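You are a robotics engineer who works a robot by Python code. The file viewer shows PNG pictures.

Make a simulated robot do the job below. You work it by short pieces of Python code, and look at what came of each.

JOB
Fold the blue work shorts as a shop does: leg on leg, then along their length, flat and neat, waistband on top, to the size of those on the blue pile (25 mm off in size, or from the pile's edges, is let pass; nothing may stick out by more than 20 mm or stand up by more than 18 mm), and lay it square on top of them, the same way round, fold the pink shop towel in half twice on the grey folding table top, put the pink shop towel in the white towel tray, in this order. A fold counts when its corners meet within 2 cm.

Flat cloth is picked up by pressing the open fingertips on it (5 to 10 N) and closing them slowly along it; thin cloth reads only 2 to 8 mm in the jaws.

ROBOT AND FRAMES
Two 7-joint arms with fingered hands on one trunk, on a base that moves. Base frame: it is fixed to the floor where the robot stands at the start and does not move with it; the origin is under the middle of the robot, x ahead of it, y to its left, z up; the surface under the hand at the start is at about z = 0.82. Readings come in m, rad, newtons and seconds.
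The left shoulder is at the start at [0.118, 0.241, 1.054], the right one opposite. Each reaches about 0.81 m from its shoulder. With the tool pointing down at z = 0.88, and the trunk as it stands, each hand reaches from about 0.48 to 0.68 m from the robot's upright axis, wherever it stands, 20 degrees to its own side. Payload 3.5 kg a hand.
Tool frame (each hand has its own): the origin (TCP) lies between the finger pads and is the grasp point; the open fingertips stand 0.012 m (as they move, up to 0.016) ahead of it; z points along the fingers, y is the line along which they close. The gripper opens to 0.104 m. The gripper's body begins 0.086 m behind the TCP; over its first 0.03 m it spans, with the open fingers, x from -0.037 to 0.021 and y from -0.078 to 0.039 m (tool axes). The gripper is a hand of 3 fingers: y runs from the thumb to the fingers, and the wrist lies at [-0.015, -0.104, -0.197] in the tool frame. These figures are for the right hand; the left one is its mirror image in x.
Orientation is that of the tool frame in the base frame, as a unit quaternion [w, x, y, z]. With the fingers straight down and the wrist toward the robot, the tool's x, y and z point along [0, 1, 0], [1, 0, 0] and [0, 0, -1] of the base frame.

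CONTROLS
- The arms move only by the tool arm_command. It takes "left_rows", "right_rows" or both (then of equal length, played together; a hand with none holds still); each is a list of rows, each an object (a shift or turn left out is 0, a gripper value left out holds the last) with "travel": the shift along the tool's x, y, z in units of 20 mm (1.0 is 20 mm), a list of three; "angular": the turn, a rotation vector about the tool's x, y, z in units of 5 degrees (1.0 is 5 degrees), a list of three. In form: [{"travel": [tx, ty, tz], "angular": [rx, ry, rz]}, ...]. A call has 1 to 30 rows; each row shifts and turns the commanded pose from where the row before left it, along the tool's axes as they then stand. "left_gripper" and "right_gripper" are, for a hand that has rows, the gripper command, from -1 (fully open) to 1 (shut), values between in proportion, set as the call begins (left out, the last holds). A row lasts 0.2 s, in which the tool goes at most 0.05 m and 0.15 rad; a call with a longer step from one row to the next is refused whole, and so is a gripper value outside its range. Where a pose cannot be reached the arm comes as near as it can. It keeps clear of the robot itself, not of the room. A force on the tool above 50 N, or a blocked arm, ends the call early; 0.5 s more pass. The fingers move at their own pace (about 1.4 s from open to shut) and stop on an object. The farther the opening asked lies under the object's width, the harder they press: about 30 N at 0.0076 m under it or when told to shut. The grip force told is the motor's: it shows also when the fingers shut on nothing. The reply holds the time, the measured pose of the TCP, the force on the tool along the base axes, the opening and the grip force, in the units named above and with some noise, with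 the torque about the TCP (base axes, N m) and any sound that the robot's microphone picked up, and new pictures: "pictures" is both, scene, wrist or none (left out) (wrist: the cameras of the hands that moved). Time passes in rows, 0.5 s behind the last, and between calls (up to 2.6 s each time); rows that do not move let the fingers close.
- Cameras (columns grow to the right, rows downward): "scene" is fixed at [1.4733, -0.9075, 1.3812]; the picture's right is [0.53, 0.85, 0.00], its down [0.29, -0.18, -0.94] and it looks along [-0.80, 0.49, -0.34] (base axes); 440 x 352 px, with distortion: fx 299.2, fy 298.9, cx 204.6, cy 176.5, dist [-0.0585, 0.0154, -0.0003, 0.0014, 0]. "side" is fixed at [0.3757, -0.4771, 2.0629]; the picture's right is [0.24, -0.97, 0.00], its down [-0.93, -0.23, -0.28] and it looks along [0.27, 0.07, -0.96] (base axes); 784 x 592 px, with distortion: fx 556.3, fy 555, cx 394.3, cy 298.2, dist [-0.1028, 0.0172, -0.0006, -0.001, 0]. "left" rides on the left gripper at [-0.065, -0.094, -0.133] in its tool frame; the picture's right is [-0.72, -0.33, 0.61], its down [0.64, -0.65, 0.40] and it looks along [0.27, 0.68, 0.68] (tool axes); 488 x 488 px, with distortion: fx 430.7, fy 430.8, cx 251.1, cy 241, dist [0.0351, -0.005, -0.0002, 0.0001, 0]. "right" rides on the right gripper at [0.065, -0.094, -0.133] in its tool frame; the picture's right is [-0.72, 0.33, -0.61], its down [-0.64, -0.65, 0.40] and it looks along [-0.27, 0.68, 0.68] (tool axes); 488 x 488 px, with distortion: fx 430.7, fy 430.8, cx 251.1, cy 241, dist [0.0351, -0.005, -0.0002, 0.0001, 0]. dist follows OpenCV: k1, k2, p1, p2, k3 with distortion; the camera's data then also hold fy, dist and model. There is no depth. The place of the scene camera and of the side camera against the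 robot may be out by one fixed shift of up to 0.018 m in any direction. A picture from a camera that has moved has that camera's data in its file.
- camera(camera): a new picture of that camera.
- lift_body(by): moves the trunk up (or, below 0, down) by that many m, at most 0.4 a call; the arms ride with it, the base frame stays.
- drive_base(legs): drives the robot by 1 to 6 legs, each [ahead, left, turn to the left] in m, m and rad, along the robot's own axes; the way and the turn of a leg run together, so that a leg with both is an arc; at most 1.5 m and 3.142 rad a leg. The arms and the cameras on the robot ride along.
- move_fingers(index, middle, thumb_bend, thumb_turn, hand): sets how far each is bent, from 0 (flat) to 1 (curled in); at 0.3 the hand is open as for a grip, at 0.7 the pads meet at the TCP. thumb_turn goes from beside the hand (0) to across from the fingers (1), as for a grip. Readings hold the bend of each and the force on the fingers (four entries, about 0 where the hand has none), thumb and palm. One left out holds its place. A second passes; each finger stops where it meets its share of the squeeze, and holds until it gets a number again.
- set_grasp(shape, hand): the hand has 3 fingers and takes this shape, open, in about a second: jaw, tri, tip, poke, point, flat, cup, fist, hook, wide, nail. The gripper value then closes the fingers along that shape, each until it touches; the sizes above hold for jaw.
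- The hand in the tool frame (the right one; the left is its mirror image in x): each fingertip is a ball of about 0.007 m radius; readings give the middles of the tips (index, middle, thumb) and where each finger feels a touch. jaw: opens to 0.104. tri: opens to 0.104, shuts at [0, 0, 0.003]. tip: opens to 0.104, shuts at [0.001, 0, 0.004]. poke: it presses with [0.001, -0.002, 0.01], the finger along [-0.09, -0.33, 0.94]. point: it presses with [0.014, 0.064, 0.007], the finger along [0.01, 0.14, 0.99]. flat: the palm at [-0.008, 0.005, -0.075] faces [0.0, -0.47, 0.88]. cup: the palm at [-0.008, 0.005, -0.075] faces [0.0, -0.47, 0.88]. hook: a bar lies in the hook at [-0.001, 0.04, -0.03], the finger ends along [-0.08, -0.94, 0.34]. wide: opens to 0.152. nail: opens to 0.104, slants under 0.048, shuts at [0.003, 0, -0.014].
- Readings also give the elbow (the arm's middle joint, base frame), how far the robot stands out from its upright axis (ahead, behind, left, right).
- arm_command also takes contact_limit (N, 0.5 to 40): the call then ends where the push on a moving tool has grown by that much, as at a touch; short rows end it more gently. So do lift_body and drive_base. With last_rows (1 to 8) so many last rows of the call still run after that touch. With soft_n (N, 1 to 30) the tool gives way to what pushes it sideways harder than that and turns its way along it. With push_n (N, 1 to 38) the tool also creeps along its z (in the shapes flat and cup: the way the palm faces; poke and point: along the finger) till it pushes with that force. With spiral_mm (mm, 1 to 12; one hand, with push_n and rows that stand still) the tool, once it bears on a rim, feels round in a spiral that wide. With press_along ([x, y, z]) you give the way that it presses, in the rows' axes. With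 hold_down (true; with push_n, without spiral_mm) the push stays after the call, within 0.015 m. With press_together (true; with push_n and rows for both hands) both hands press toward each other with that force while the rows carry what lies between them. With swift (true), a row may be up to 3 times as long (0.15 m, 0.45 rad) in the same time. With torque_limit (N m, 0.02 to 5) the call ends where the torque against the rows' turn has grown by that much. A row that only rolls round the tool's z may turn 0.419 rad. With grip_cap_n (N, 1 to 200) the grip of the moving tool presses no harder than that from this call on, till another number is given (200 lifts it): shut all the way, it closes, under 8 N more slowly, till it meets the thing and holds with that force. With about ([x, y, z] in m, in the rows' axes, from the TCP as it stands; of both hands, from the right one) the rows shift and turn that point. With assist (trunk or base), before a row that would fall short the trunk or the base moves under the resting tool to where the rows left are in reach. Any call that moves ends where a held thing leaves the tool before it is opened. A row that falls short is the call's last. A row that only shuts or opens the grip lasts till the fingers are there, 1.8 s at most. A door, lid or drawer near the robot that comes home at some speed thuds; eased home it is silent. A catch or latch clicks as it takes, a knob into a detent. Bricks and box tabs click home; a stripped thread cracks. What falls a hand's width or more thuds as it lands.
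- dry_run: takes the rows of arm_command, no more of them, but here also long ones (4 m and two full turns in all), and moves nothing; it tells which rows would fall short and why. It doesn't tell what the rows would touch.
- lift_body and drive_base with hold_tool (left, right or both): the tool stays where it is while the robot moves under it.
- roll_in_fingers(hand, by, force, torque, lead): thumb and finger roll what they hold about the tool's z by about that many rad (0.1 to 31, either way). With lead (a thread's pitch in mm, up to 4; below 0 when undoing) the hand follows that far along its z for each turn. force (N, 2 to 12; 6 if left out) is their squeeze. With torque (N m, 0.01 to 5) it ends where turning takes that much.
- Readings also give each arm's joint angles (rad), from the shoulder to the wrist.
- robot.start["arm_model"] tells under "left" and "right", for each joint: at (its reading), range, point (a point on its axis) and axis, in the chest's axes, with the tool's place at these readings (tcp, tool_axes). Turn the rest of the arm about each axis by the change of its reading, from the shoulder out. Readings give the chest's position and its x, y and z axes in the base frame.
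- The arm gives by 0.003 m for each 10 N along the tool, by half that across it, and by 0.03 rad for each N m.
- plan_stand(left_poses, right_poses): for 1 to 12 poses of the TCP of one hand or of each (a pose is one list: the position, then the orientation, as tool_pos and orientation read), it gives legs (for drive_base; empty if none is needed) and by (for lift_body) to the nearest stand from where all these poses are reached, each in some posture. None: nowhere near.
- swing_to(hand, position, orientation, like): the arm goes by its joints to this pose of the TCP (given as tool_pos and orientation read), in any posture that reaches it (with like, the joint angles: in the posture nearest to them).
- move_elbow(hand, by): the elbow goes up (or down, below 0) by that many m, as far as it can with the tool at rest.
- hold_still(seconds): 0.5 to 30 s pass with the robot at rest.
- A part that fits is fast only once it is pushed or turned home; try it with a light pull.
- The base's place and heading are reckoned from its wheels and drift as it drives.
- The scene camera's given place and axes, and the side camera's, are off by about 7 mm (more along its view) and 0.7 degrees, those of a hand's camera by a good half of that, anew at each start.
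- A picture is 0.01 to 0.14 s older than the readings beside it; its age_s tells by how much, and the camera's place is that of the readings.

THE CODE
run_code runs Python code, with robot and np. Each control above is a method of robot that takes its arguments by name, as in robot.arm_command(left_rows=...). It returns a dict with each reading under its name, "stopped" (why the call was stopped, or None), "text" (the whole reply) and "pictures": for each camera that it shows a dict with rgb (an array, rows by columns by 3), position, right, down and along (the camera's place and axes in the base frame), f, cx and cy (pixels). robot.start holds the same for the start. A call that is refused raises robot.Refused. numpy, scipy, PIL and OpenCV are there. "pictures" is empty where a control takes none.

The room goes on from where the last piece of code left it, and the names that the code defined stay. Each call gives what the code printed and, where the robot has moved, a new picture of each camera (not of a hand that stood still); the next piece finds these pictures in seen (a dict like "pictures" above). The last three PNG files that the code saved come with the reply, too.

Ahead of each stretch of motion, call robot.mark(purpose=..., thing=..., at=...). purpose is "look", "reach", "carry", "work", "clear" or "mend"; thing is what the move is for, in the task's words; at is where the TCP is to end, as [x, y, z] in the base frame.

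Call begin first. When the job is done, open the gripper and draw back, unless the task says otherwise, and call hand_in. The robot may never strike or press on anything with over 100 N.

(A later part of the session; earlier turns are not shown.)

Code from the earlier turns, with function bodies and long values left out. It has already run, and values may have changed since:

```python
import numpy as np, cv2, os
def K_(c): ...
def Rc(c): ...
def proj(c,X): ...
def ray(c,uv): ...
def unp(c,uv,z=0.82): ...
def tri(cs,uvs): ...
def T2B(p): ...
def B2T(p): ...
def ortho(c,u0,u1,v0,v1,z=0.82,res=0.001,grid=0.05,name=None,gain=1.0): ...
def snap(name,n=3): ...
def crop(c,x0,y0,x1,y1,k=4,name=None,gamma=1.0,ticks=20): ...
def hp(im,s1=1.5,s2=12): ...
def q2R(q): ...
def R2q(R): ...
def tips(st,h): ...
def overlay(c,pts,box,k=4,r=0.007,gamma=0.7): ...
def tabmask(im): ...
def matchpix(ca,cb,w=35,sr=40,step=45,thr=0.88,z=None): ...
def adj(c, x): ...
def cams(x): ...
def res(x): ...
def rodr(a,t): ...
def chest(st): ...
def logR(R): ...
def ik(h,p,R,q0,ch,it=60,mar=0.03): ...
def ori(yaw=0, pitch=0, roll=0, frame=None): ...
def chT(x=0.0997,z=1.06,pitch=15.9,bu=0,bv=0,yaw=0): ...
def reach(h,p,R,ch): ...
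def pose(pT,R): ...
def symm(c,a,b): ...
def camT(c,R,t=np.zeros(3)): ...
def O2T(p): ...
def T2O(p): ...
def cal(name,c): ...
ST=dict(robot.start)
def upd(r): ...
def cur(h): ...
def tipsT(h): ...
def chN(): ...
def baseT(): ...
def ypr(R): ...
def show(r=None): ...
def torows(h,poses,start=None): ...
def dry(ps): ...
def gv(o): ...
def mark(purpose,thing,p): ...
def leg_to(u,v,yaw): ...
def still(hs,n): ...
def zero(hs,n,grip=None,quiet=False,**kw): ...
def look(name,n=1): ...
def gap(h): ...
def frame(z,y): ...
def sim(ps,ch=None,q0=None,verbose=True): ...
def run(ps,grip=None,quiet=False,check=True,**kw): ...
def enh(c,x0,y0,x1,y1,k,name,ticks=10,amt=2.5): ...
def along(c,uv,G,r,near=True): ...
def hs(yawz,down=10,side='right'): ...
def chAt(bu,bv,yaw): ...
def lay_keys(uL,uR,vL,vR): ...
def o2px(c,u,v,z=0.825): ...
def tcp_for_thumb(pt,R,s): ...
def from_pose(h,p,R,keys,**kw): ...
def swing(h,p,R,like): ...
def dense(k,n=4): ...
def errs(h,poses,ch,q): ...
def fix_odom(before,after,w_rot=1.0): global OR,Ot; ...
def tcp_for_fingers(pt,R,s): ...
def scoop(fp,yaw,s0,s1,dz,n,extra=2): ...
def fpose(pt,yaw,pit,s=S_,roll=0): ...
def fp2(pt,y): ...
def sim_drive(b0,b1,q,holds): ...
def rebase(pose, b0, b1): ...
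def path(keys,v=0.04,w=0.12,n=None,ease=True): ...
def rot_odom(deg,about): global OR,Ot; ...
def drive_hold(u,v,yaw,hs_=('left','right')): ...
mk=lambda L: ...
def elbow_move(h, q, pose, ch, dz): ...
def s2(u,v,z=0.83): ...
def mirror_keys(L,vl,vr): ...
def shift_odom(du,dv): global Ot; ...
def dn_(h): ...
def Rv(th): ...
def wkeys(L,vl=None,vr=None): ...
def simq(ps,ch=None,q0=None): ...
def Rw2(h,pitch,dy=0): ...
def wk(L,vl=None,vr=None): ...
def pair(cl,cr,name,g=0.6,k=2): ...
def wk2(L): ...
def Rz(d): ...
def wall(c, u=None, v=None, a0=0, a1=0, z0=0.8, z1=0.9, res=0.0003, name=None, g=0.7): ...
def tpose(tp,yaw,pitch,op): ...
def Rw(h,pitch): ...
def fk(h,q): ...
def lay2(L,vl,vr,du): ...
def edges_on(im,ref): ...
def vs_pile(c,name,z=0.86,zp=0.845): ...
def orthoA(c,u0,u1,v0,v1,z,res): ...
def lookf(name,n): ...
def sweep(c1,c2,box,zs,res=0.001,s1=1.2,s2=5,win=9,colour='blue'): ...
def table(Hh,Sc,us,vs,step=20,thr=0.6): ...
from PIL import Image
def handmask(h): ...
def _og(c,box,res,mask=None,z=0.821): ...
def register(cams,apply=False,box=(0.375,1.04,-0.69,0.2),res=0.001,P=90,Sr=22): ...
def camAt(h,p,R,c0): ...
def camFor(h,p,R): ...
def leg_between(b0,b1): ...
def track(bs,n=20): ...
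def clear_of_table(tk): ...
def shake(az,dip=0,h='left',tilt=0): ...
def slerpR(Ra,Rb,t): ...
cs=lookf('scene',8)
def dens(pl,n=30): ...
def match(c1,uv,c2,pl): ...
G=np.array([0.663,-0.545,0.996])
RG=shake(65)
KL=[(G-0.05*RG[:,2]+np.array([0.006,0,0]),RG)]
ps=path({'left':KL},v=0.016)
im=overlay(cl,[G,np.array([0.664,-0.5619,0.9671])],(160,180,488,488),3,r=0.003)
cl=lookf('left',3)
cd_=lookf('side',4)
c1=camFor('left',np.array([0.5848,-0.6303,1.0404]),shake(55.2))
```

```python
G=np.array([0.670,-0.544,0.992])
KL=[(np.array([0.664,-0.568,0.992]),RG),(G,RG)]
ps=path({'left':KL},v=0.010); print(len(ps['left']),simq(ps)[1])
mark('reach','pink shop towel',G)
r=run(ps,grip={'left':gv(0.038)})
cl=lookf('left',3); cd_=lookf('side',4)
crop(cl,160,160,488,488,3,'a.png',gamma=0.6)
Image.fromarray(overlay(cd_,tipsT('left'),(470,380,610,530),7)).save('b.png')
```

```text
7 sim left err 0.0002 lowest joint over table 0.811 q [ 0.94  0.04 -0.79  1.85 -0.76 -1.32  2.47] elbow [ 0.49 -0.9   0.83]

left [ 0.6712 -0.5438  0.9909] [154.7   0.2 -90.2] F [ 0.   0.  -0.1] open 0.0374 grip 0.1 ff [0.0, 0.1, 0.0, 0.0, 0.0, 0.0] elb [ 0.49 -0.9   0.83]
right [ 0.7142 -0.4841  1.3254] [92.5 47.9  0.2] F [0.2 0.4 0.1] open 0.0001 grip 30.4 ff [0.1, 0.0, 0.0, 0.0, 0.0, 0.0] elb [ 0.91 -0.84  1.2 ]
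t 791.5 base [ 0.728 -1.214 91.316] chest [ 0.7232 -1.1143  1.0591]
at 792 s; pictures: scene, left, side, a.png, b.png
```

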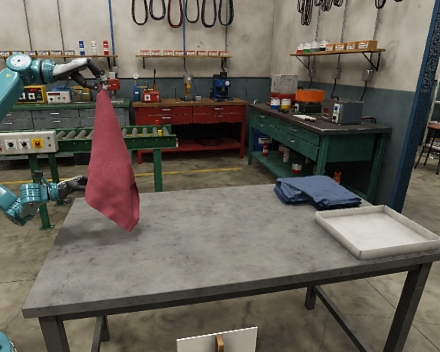

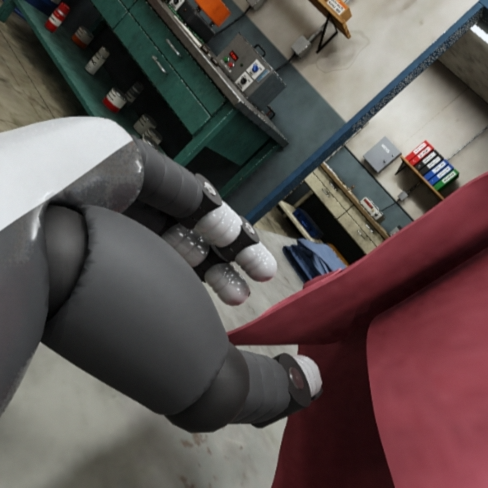

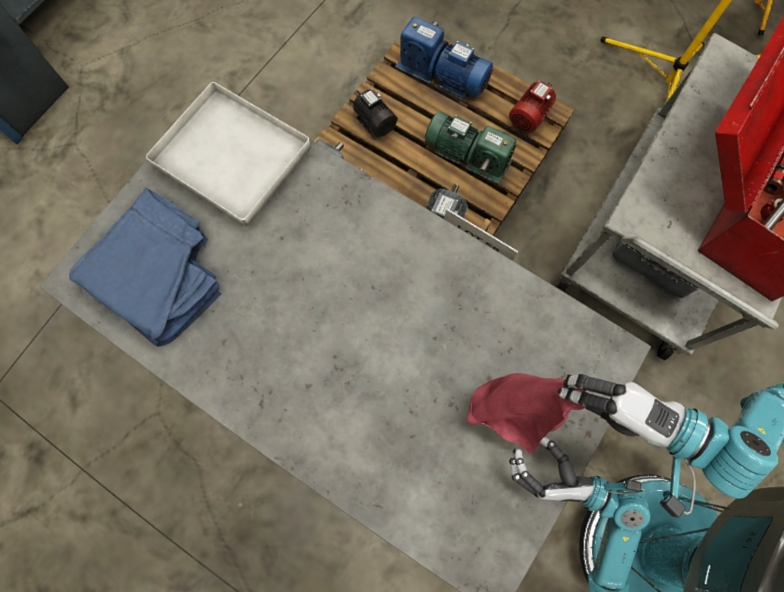

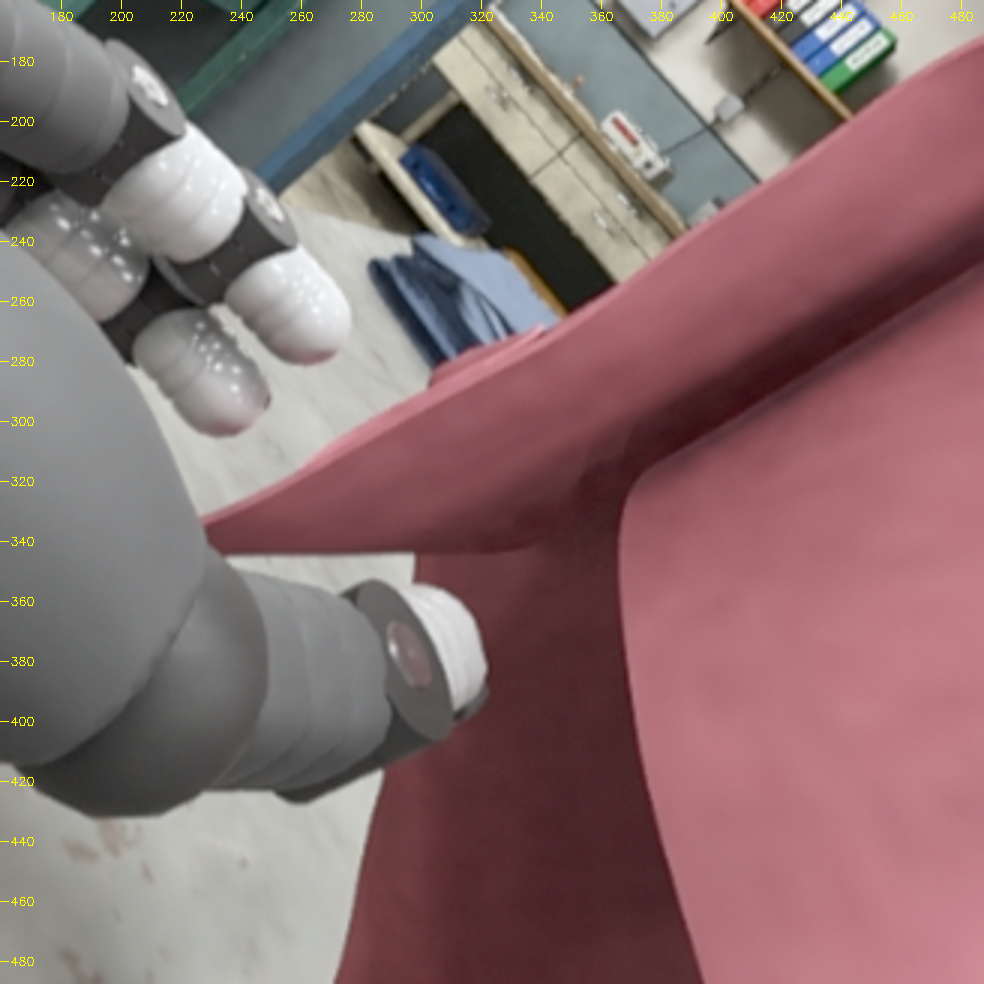

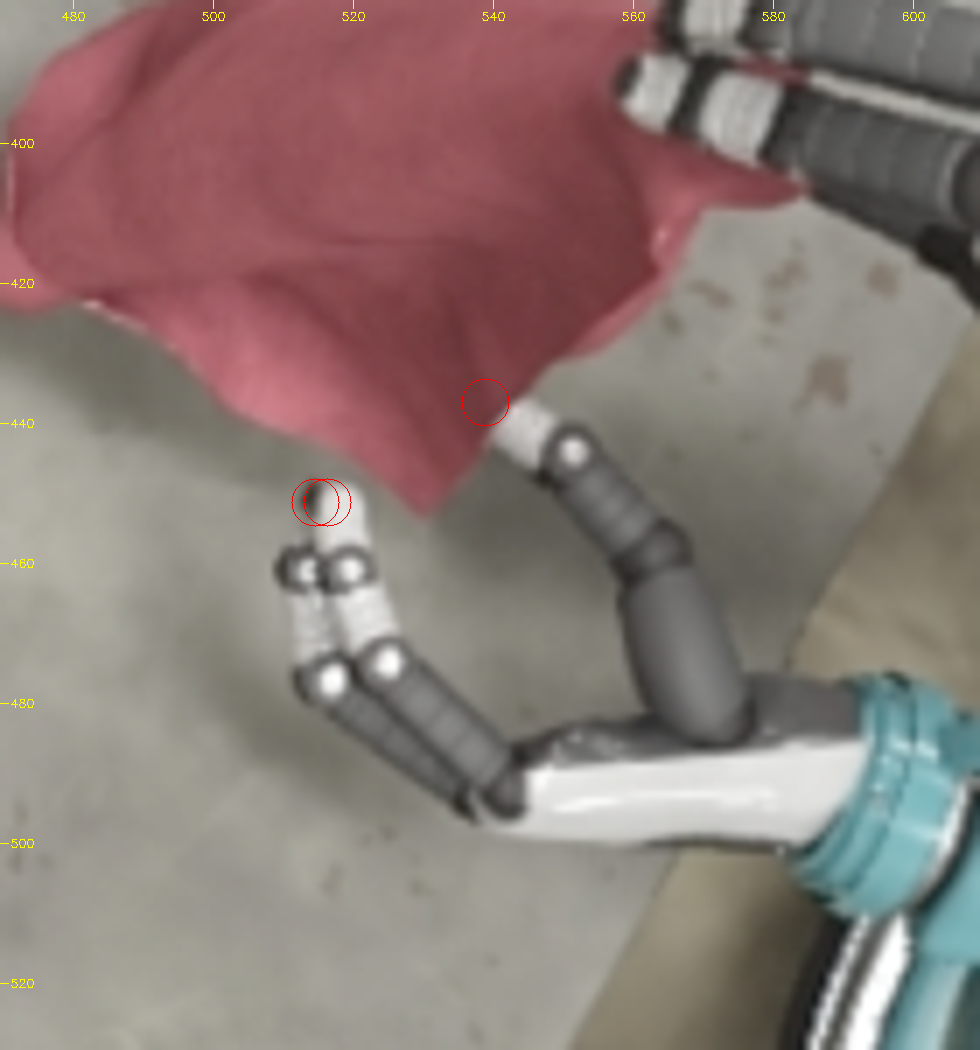

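```python
p,R=cur('left')
ps=path({'left':[(p+np.array([0.003,0.005,0.001]),R)]},n=2); ps['left']+=[ps['left'][-1]]*6
mark('reach','pink shop towel',ps['left'][-1][0])
r=run(ps,grip={'left':1}); print(gap('left'),gap('right'))
cl=lookf('left',3); cd_=lookf('side',4)
crop(cl,160,160,488,488,3,'a.png',gamma=0.6)
Image.fromarray(overlay(cd_,tipsT('left'),(470,380,610,530),7)).save('b.png')
print(np.linalg.norm(cur('left')[0]-cur('right')[0]))
```

```text
left [ 0.6735 -0.54    0.9924] [154.7   0.2 -90.2] F [ 0.4 -0.4  0.8] open 0.0 grip 26.1 ff [0.1, 0.1, 0.0, 0.1, 0.0, 0.0] elb [ 0.49 -0.9   0.83]
right [ 0.7141 -0.4841  1.3253] [92.7 47.8  0.1] F [-0.5 -0.2  0.4] open 0.0001 grip 30.0 ff [0.1, 0.1, 0.1, 0.0, 0.1, 0.0] elb [ 0.91 -0.84  1.2 ]
t 793.6 base [ 0.728 -1.214 91.316] chest [ 0.7232 -1.1143  1.0591]
[0.0147 0.0119] [0.009  0.0083]
0.33998220541669527
at 794 s; pictures: scene, left, side, a.png, b.png
```

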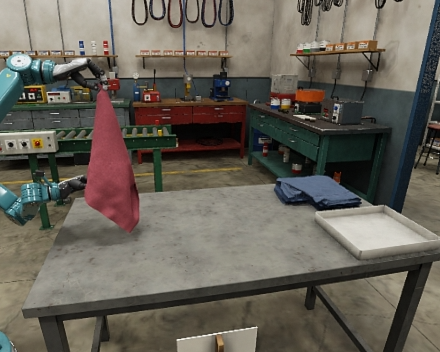

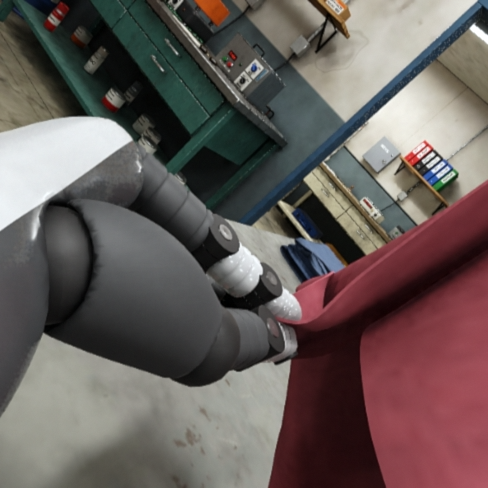

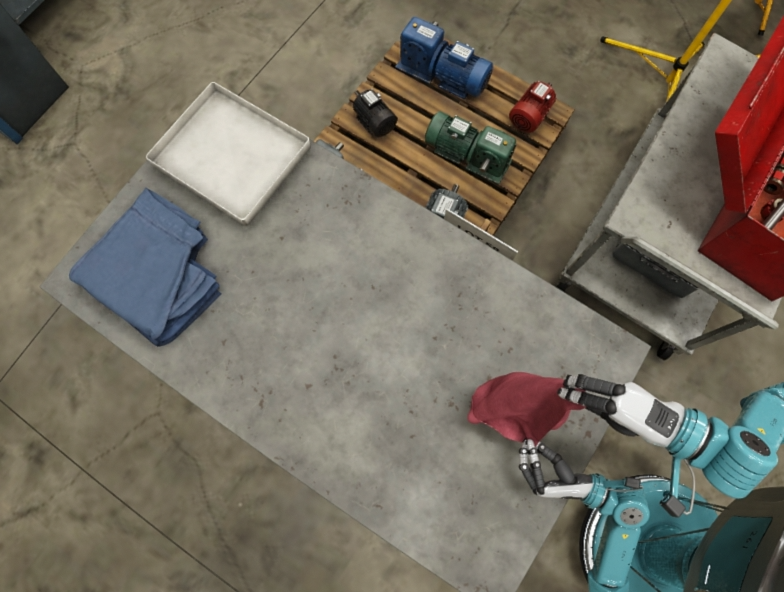

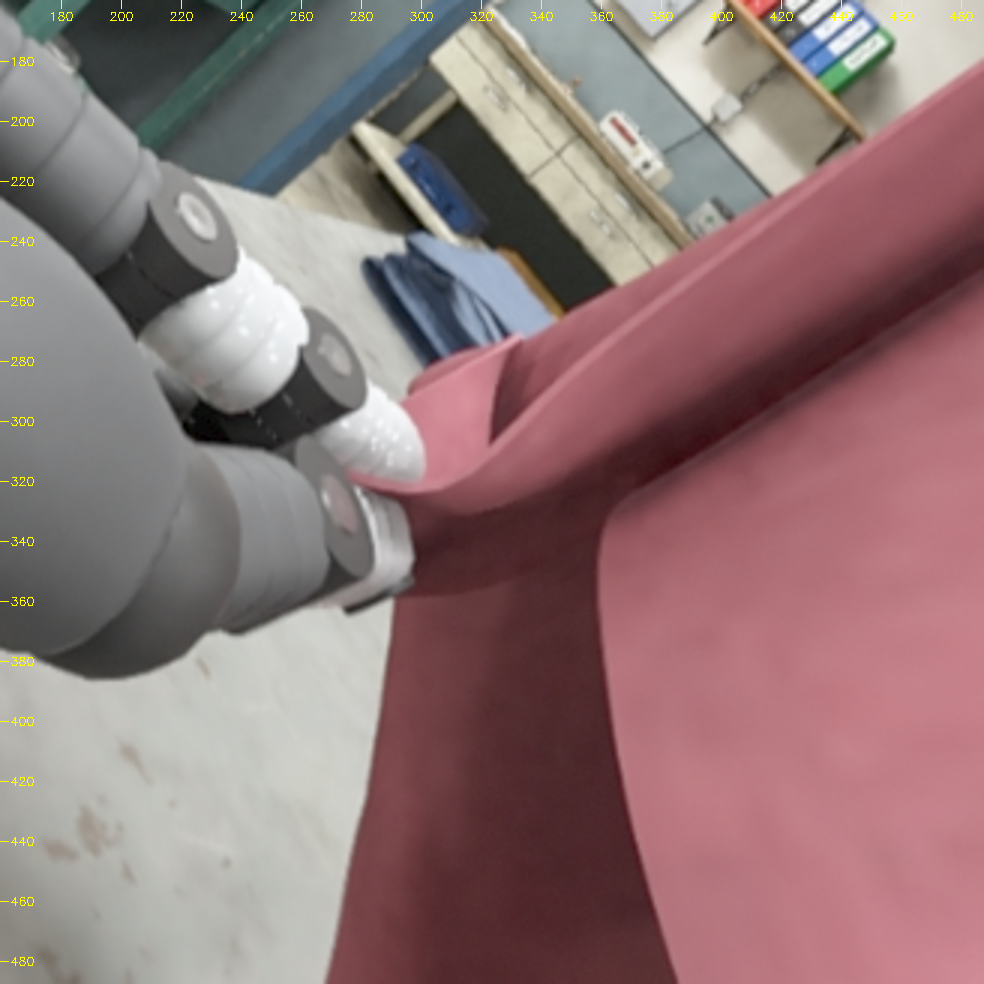

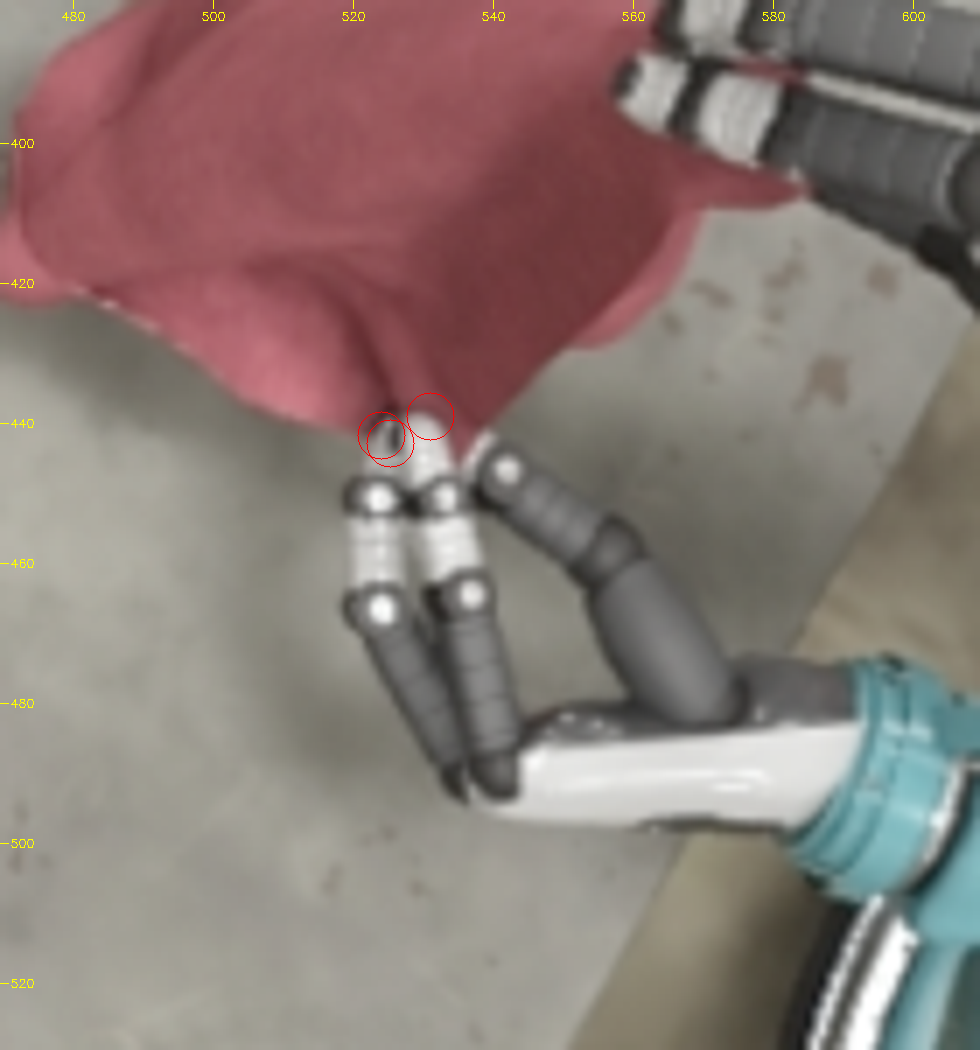

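```python
pl,Rl=cur('left'); pr,Rr=cur('right')
RLe=ori(86,40,-12); RRe=ori(94,40,42)
KL=[];KR=[]
d0=pr-pl; a0=np.arctan2(d0[2],d0[0]); m0=(pl+pr)/2; m1=np.array([0.67,-0.535,1.245])
for t in (0.25,0.5,0.75,1.0):
    a=a0*(1-t); L_=0.335-0.02*np.sin(np.pi*t)-0.005*t
    dv_=d0[1]*(1-t); h_=np.sqrt(L_**2-dv_**2)
    d=np.array([h_*np.cos(a),dv_,h_*np.sin(a)]); m=m0+(m1-m0)*t
    KL.append((m-d/2,slerpR(Rl,RLe,t))); KR.append((m+d/2,slerpR(Rr,RRe,t)))
    print(KL[-1][0].round(3),KR[-1][0].round(3))
ps=path({'left':KL,'right':KR},v=0.02,w=0.1); dry(ps); print(simq(ps)[1])
```

```text
[ 0.614 -0.539  1.04 ] [ 0.762 -0.497  1.321]
[ 0.565 -0.538  1.099] [ 0.798 -0.51   1.305]
[ 0.528 -0.536  1.167] [ 0.824 -0.522  1.28 ]
[ 0.505 -0.535  1.245] [ 0.835 -0.535  1.245]
dry: 17 rows; every row is in reach
left fingertips at the last pose, as now bent (base frame): [[0.275, -0.682, 1.244], [0.263, -0.673, 1.241], [0.266, -0.683, 1.237]]
right fingertips at the last pose, as now bent (base frame): [[0.57, -0.794, 1.247], [0.583, -0.792, 1.24], [0.574, -0.8, 1.238]]
sim left err 0.0 lowest joint over table 0.83 q [ 1.97  0.65 -0.75  1.53  0.94 -1.27  0.61] elbow [ 0.31 -0.86  1.1 ]
sim right err 0.0001 lowest joint over table 1.061 q [ 1.79  0.55 -0.59  1.52  1.12 -1.03  0.71] elbow [ 1.1  -0.82  1.06]
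at 794 s; pictures: scene, side
```

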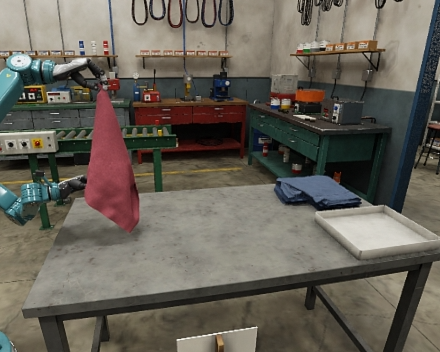

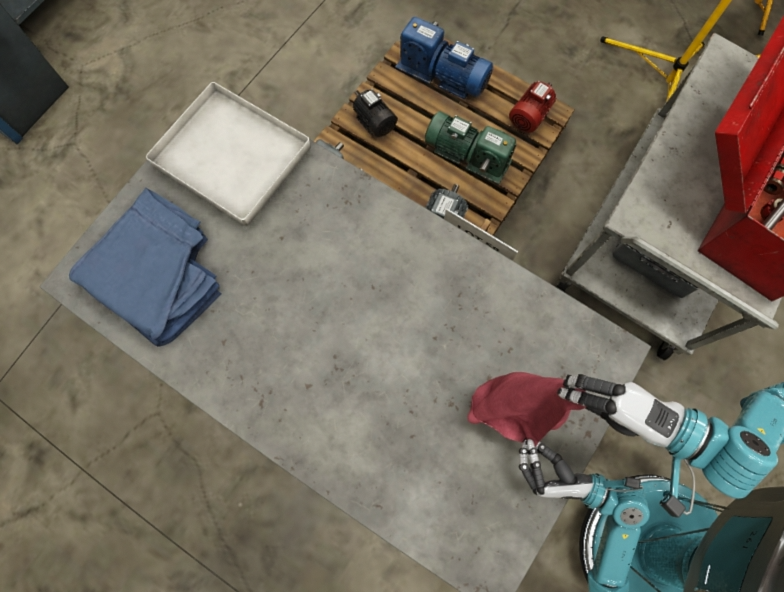

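```python
mark('work','pink shop towel',KL[-1][0])
r=run(ps); print(gap('left'),gap('right'))
```

```text
left [ 0.5054 -0.5342  1.2465] [ 86.3  39.9 -12.2] F [ 0.  -0.1 -0.4] open 0.0 grip 30.0 ff [0.0, 0.0, 0.1, 0.0, 0.0, 0.0] elb [ 0.31 -0.86  1.11]
right [ 0.8359 -0.5371  1.2444] [94.  39.8 42.1] F [-0.1  0.3 -0.4] open 0.0001 grip 30.3 ff [0.0, 0.0, 0.0, 0.1, 0.0, 0.1] elb [ 1.11 -0.83  1.06]
t 798.2 base [ 0.728 -1.214 91.316] chest [ 0.7239 -1.1157  1.0591]
[0.0041 0.0073] [0.0074 0.0066]
at 799 s; pictures: scene, right, left, side
```

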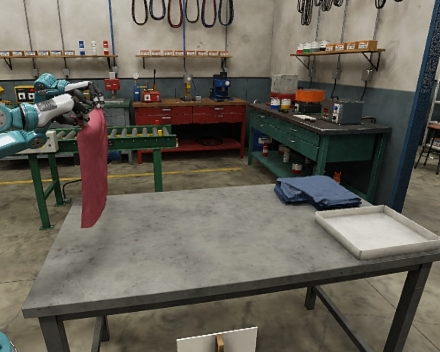

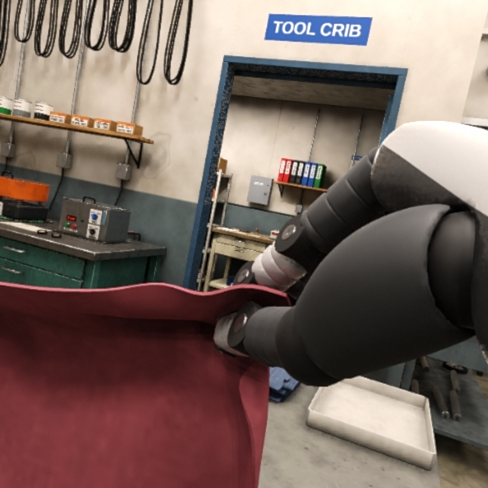

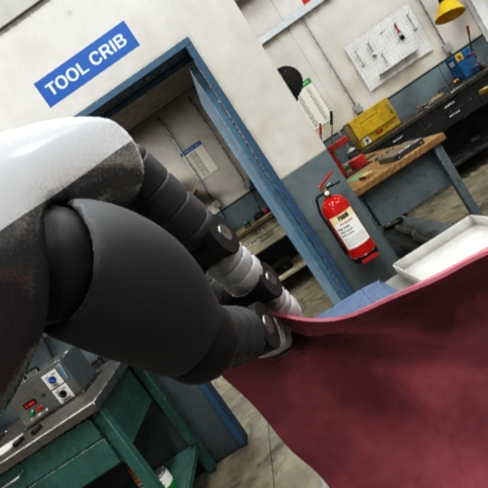

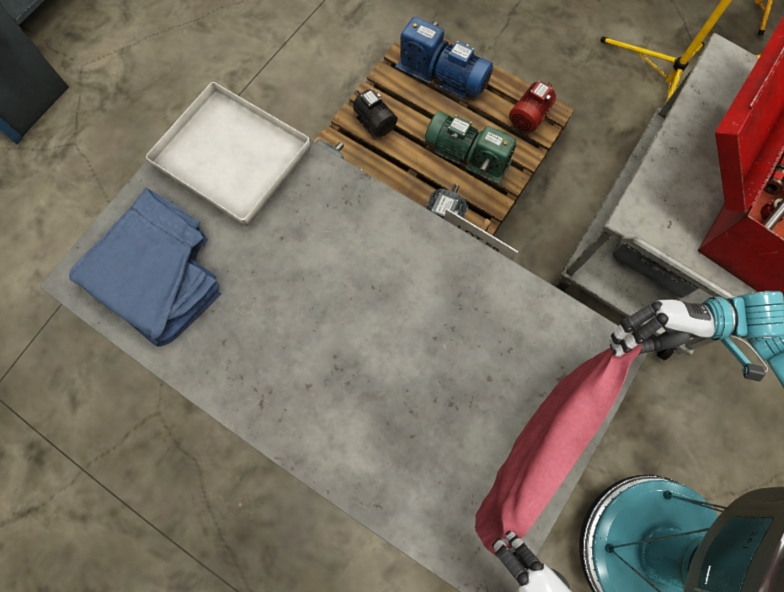

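```python
cl=lookf('left',2); cr=lookf('right',2); cd_=lookf('side',4); cs=lookf('scene',8)
pair(cl,cr,'a.png',g=0.7)
crop(cd_,420,320,700,592,4,'b.png',gamma=0.8)
crop(cs,40,80,180,260,6,'c.png',gamma=0.8,ticks=10)
```

```text
at 800 s; pictures: a.png, b.png, c.png
```

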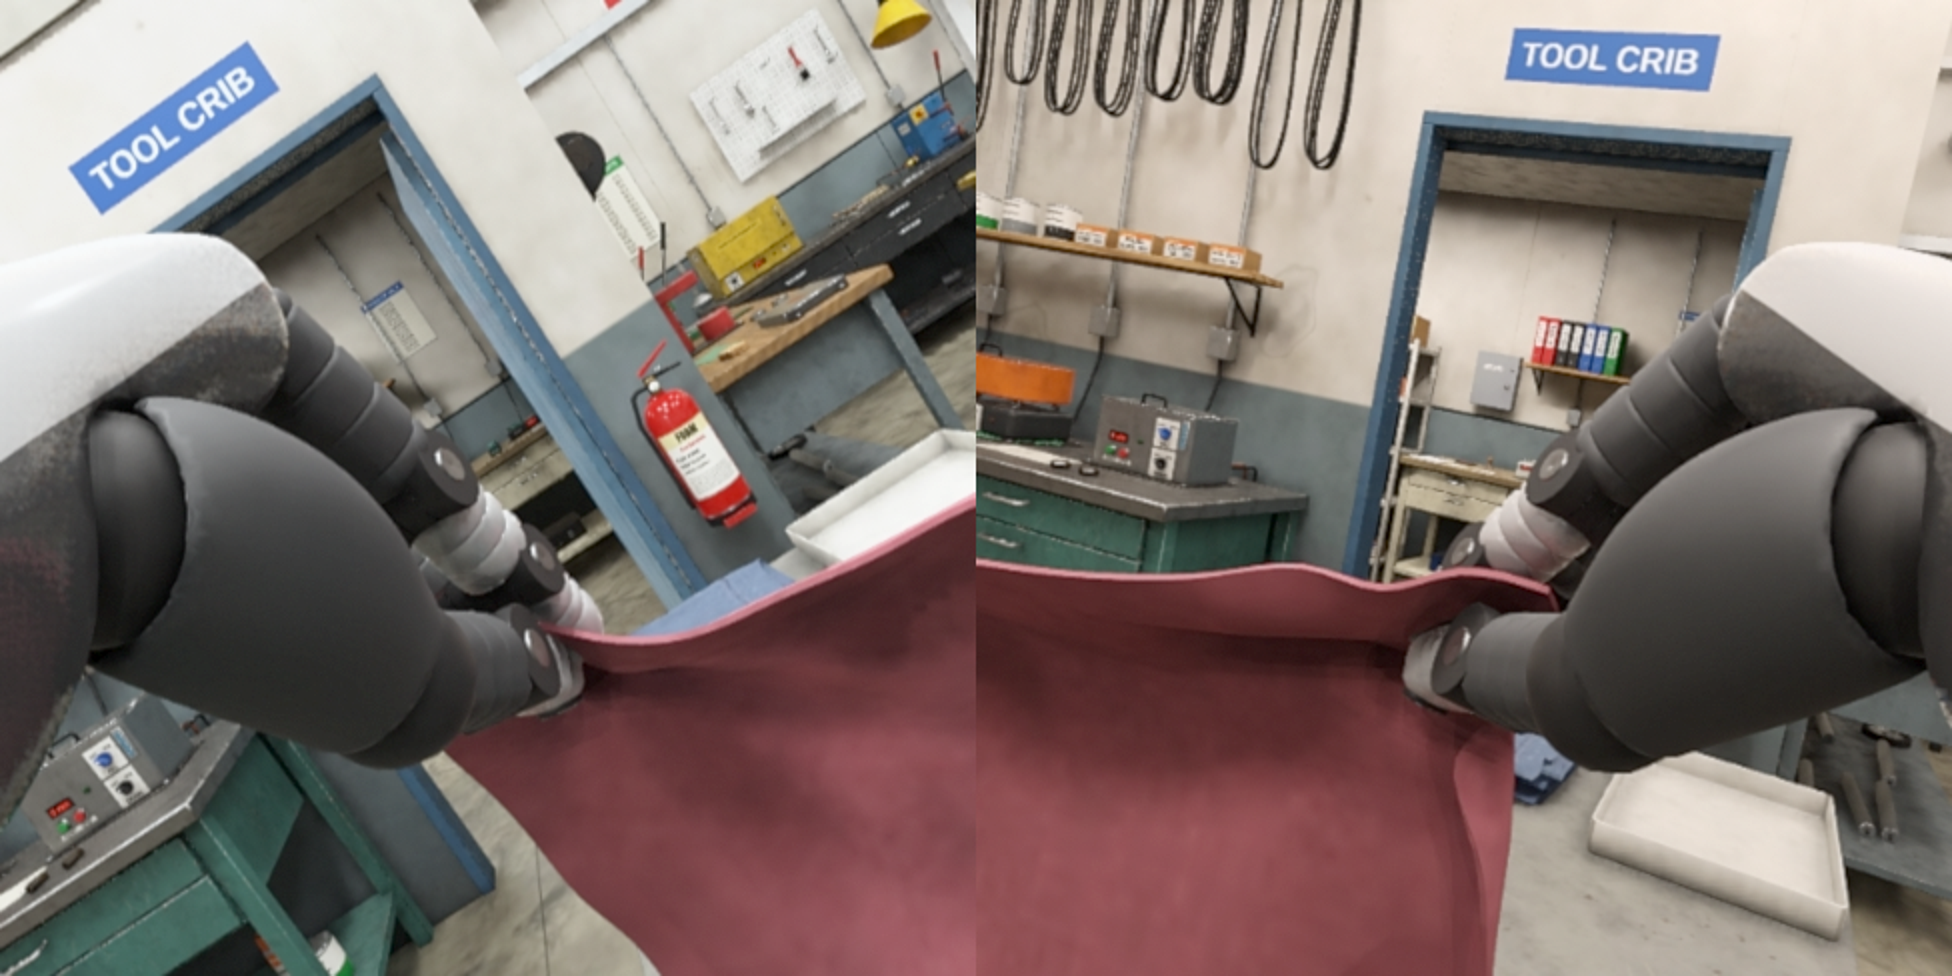

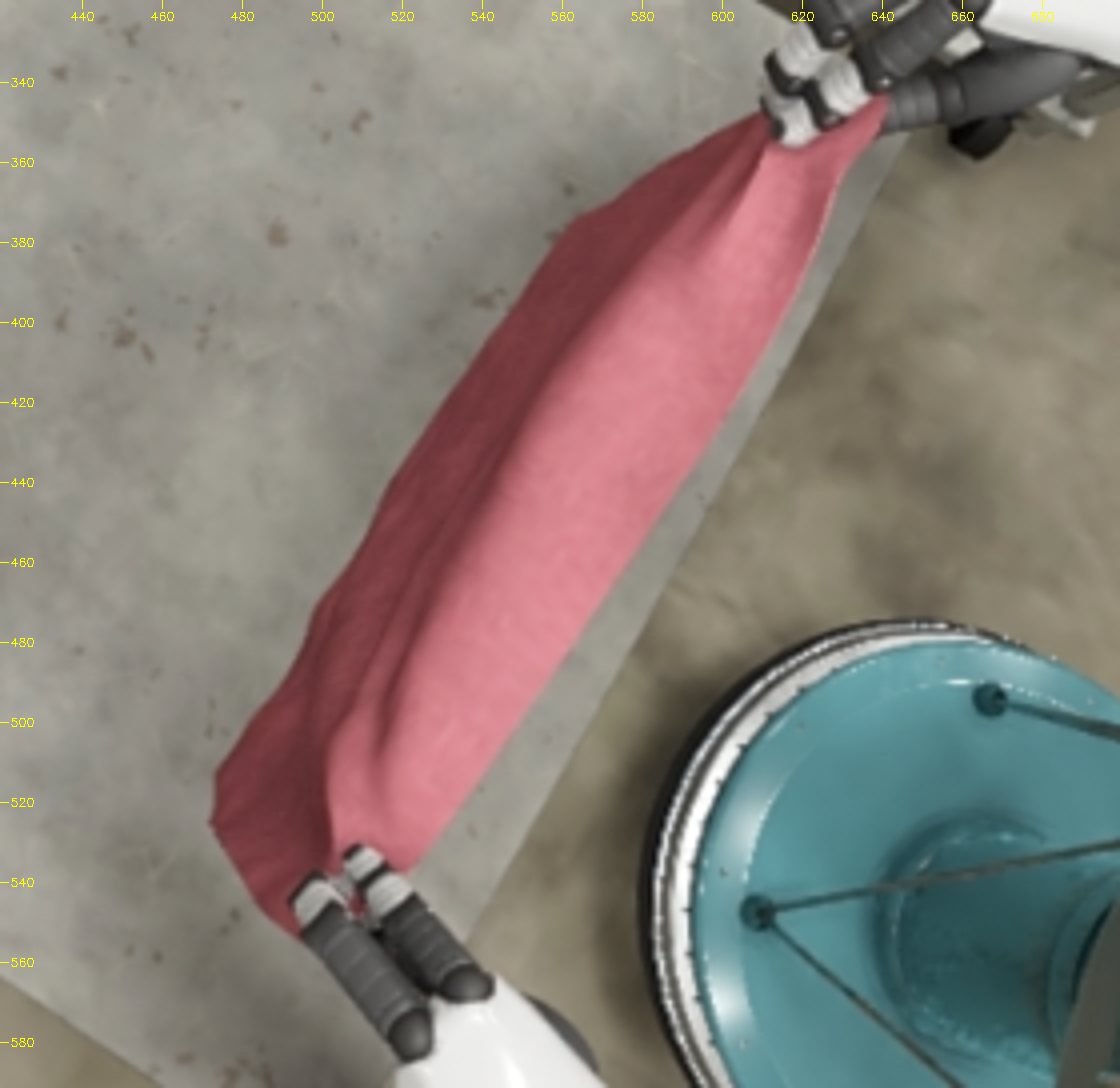

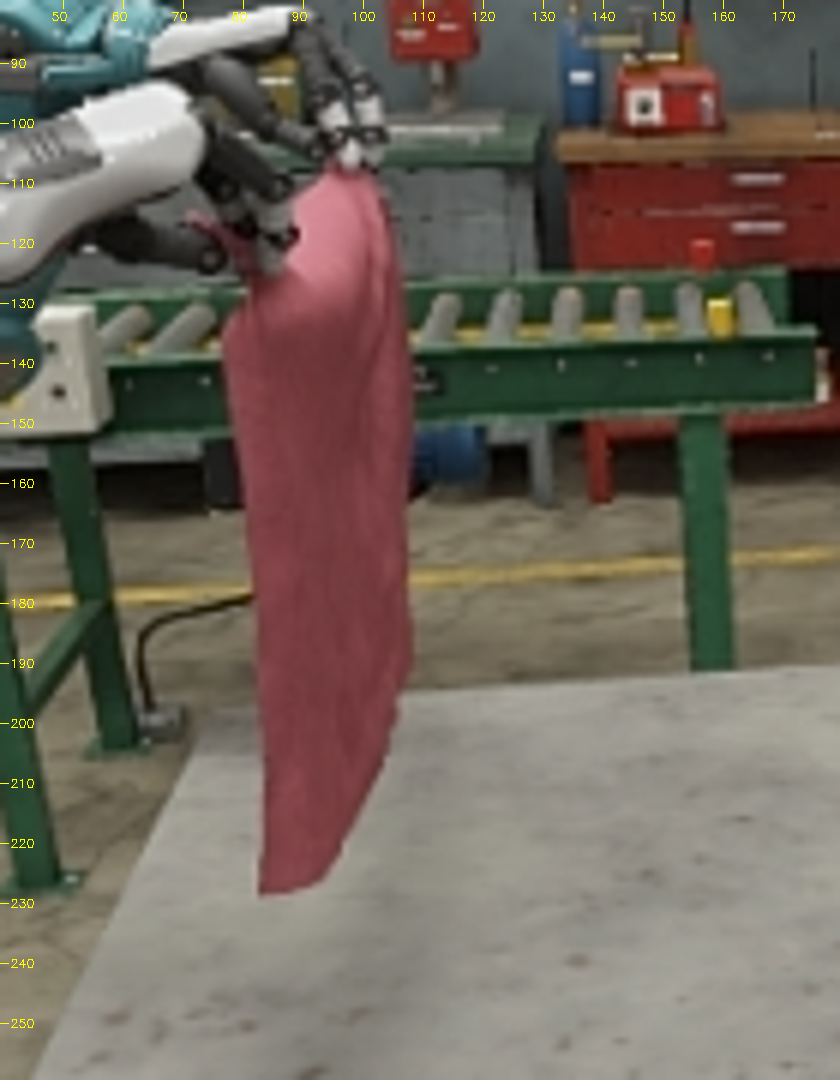

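```python
print('C',match(cs,(82.7,228.5),cd_,[(609,347),(585,360),(562,375),(548,397),(530,422)]))
print('D',match(cd_,(472,525),cs,[(108,150),(108,188),(103,208),(93,226)]))
for u_ in (0.84,0.86,0.88):
    d=ray(cs,(82.7,228.5))[0]; print(cs['position']+d*(u_-cs['position'][0])/d[0])
BS=(0.59,-1.0,90)
chS=chAt(*BS)
q0={h:np.array(ST[h+'_joint angles']) for h in ('left','right')}
pl0=rebase(cur('left'),baseT(),BS); pr0=rebase(cur('right'),baseT(),BS); print(pl0[0],pr0[0])
uc=0.59; hw=0.17
seq=[(-0.29,1.18,(88,35,-12),(92,35,42)),(-0.42,1.06,(90,25,-12),(88,25,42)),(-0.55,0.94,(92,12,-10),(84,12,40)),(-0.485,0.99,(98,3,-6),(74,3,35)),(-0.335,0.836,(105,-5,0),(62,-5,26))]
KL=[(np.array([uc-hw,v_,z_]),ori(*a)) for v_,z_,a,b in seq]; KR=[(np.array([uc+hw,v_,z_]),ori(*b)) for v_,z_,a,b in seq]
for h,K,p0 in (('left',KL,pl0),('right',KR,pr0)):
    q={h:q0[h]}; pp=p0
    for k in K:
        ps_=from_pose(h,pp[0],pp[1],[k],v=0.03); o,t=simq(ps_,chS,q); q=o; pp=k; print(t.strip())
```

```text
C (array([ 0.8917, -0.565 ,  0.9437]), [0.0002, 0.0002], array([585., 360.]))
D (array([ 0.4887, -0.5537,  0.8605]), [0.0, 0.0], array([105.5, 198. ]))
[ 0.84   -0.578   0.9156]
[ 0.86   -0.5731  0.9265]
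[ 0.88   -0.5681  0.9374]
[ 0.383  -0.3152  1.2465] [ 0.7133 -0.3258  1.2444]
sim left err 0.0002 lowest joint over table 1.276 q [ 1.9   0.57 -0.85  1.52  0.81 -1.26  0.74] elbow [ 0.21 -0.62  1.09]
sim left err 0.0002 lowest joint over table 1.188 q [ 1.66  0.82 -0.82  2.18  0.86 -1.54  1.12] elbow [ 0.14 -0.66  1.03]
sim left err 0.0287 lowest joint over table 1.123 q [ 1.48  0.88 -0.84  2.5   0.98 -1.79  1.38] elbow [ 0.13 -0.68  1.  ]
sim left err 0.0148 lowest joint over table 1.127 q [ 1.66  0.71 -0.86  2.21  1.05 -1.96  1.32] elbow [ 0.17 -0.64  1.03]
sim left err 0.0 lowest joint over table 0.992 q [ 1.53  0.47 -1.12  1.47  0.74 -1.58  1.08] elbow [ 0.23 -0.62  0.98]
sim right err 0.0002 lowest joint over table 1.036 q [ 1.69  0.62 -0.61  1.42  1.25 -0.96  0.56] elbow [ 0.99 -0.63  1.04]
sim right err 0.0 lowest joint over table 0.978 q [ 1.27  0.99 -0.53  2.15  1.08 -1.    1.12] elbow [ 1.07 -0.72  0.98]
sim right err 0.0311 lowest joint over table 0.975 q [ 1.13  1.42 -0.78  2.5   1.02 -0.78  1.48] elbow [ 1.13 -0.82  1.03]
sim right err 0.0239 lowest joint over table 1.022 q [ 1.56  1.08 -0.88  2.37  1.09 -1.38  1.68] elbow [ 1.09 -0.73  1.02]
sim right err 0.0 lowest joint over table 0.968 q [ 1.45  0.7  -1.13  1.7   0.78 -1.29  1.58] elbow [ 1.   -0.65  0.97]
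at 800 s; pictures: none, as the robot has not moved
```

```python
print(tri([cd_,cs],[(472,525),(108,190)]))
def trial(BS,seq,uc,hw,ch=None):
    chS=ch or chAt(*BS)
    pl0=rebase(cur('left'),baseT(),BS); pr0=rebase(cur('right'),baseT(),BS)
    KL=[(np.array([uc-hw,v_,z_]),ori(*a)) for v_,z_,a,b in seq]; KR=[(np.array([uc+hw,v_,z_]),ori(*b)) for v_,z_,a,b in seq]
    for h,K,p0 in (('left',KL,pl0),('right',KR,pr0)):
        q={h:q0[h]}; pp=p0
        for k in K:
            ps_=from_pose(h,pp[0],pp[1],[k],v=0.03); o,t=simq(ps_,chS,q); q=o; pp=k; print(t.strip())
seq=[(-0.32,1.18,(88,35,-12),(92,35,42)),(-0.43,1.06,(88,18,-12),(90,18,42)),(-0.54,0.95,(86,0,-10),(88,0,40)),(-0.495,0.995,(92,-2,-8),(78,-2,36)),(-0.345,0.836,(105,-5,0),(62,-5,26))]
trial((0.59,-1.04,90),seq,0.59,0.17)
```

```text
(array([ 0.4892, -0.5433,  0.8969]), [0.0038, 0.0038])
sim left err 0.0002 lowest joint over table 1.276 q [ 1.9   0.55 -0.85  1.47  0.81 -1.24  0.71] elbow [ 0.21 -0.66  1.09]
sim left err 0.0002 lowest joint over table 1.208 q [ 1.71  0.75 -0.84  1.95  0.97 -1.53  0.98] elbow [ 0.16 -0.69  1.04]
sim left err 0.0002 lowest joint over table 1.142 q [ 1.54  0.88 -0.86  2.27  1.15 -1.67  1.17] elbow [ 0.13 -0.72  1.01]
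sim left err 0.0 lowest joint over table 1.15 q [ 1.71  0.73 -0.89  2.01  1.16 -1.81  1.14] elbow [ 0.17 -0.68  1.04]
sim left err 0.0 lowest joint over table 1.002 q [ 1.59  0.41 -1.16  1.29  0.77 -1.49  1.02] elbow [ 0.25 -0.65  0.99]
sim right err 0.0002 lowest joint over table 1.039 q [ 1.7   0.6  -0.61  1.36  1.26 -0.95  0.52] elbow [ 0.99 -0.67  1.04]
sim right err 0.0003 lowest joint over table 0.987 q [ 1.4   0.89 -0.59  1.94  1.22 -1.09  1.  ] elbow [ 1.05 -0.73  0.99]
sim right err 0.0002 lowest joint over table 0.978 q [ 1.12  1.14 -0.58  2.32  1.26 -1.13  1.31] elbow [ 1.1  -0.8   0.98]
sim right err 0.0 lowest joint over table 0.978 q [ 1.41  0.93 -0.66  2.17  1.17 -1.46  1.45] elbow [ 1.06 -0.74  0.99]
sim right err 0.0 lowest joint over table 0.945 q [ 1.37  0.58 -0.96  1.54  0.71 -1.32  1.42] elbow [ 0.98 -0.68  0.95]
at 800 s; pictures: none, as the robot has not moved
```

```python
BS=(0.60,-1.04,90)
mark('work','pink shop towel',rebase(cur('right'),baseT(),BS)[0])
r=upd(robot.drive_base(legs=[leg_between(baseT(),BS)])); show(r)
```

```text
left [ 0.3933 -0.3565  1.2472] [ 85.   39.9 -12.2] F [ 1.1 -0.2 -0.2] open 0.0 grip 31.0 ff [0.0, 0.1, 0.0, 0.1, 0.0, 0.0] elb [ 0.19 -0.67  1.1 ]
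right [ 0.7233 -0.3669  1.245 ] [92.6 39.9 42.3] F [-0.2 -0.1  0.3] open 0.0001 grip 30.1 ff [0.0, 0.0, 0.1, 0.0, 0.1, 0.0] elb [ 0.99 -0.66  1.06]
t 802.2 base [ 0.598 -1.041 89.998] chest [ 0.5979 -0.9432  1.0592]
at 803 s; pictures: scene, right, left, side
```

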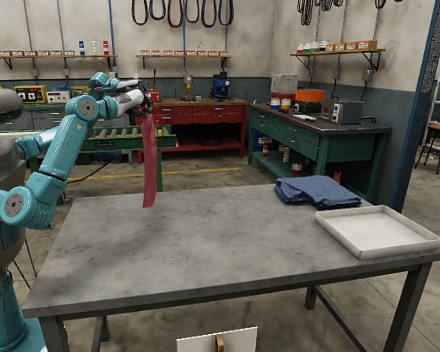

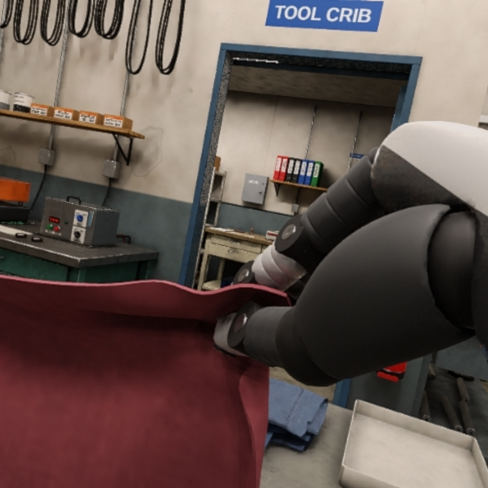

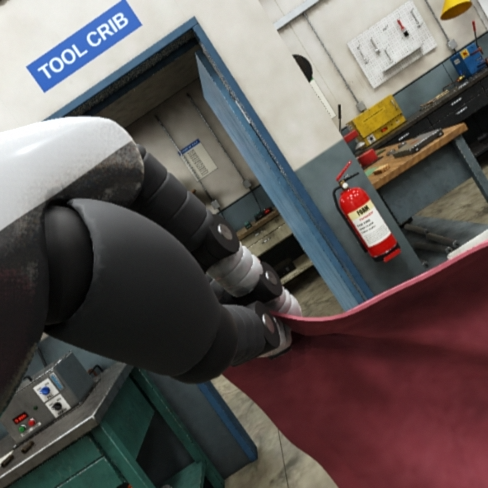

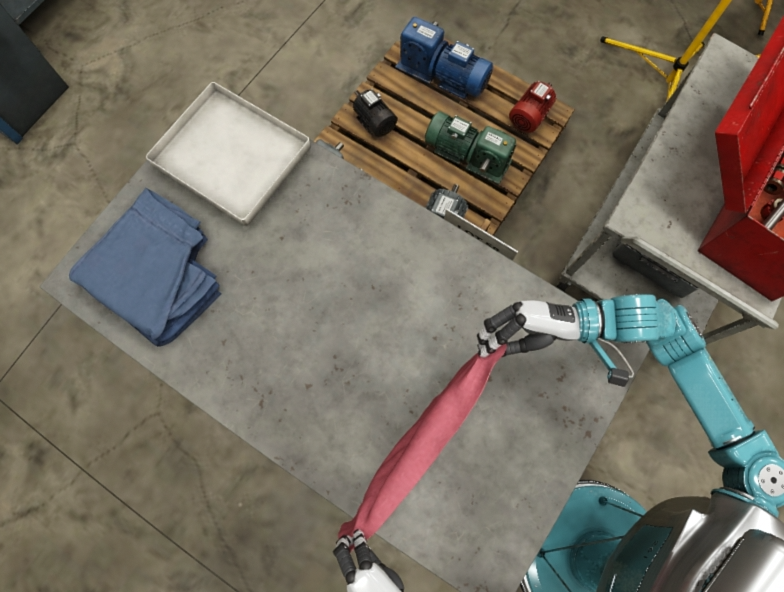

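```python
cd_=lookf('side',4); cs=lookf('scene',8)
Image.fromarray(overlay(cd_,np.vstack([tipsT('left'),tipsT('right')]),(250,270,490,530),4)).save('a.png')
Image.fromarray(overlay(cs,np.vstack([tipsT('left'),tipsT('right')]),(100,80,200,240),7)).save('b.png')
```

```text
at 804 s; pictures: a.png, b.png
```

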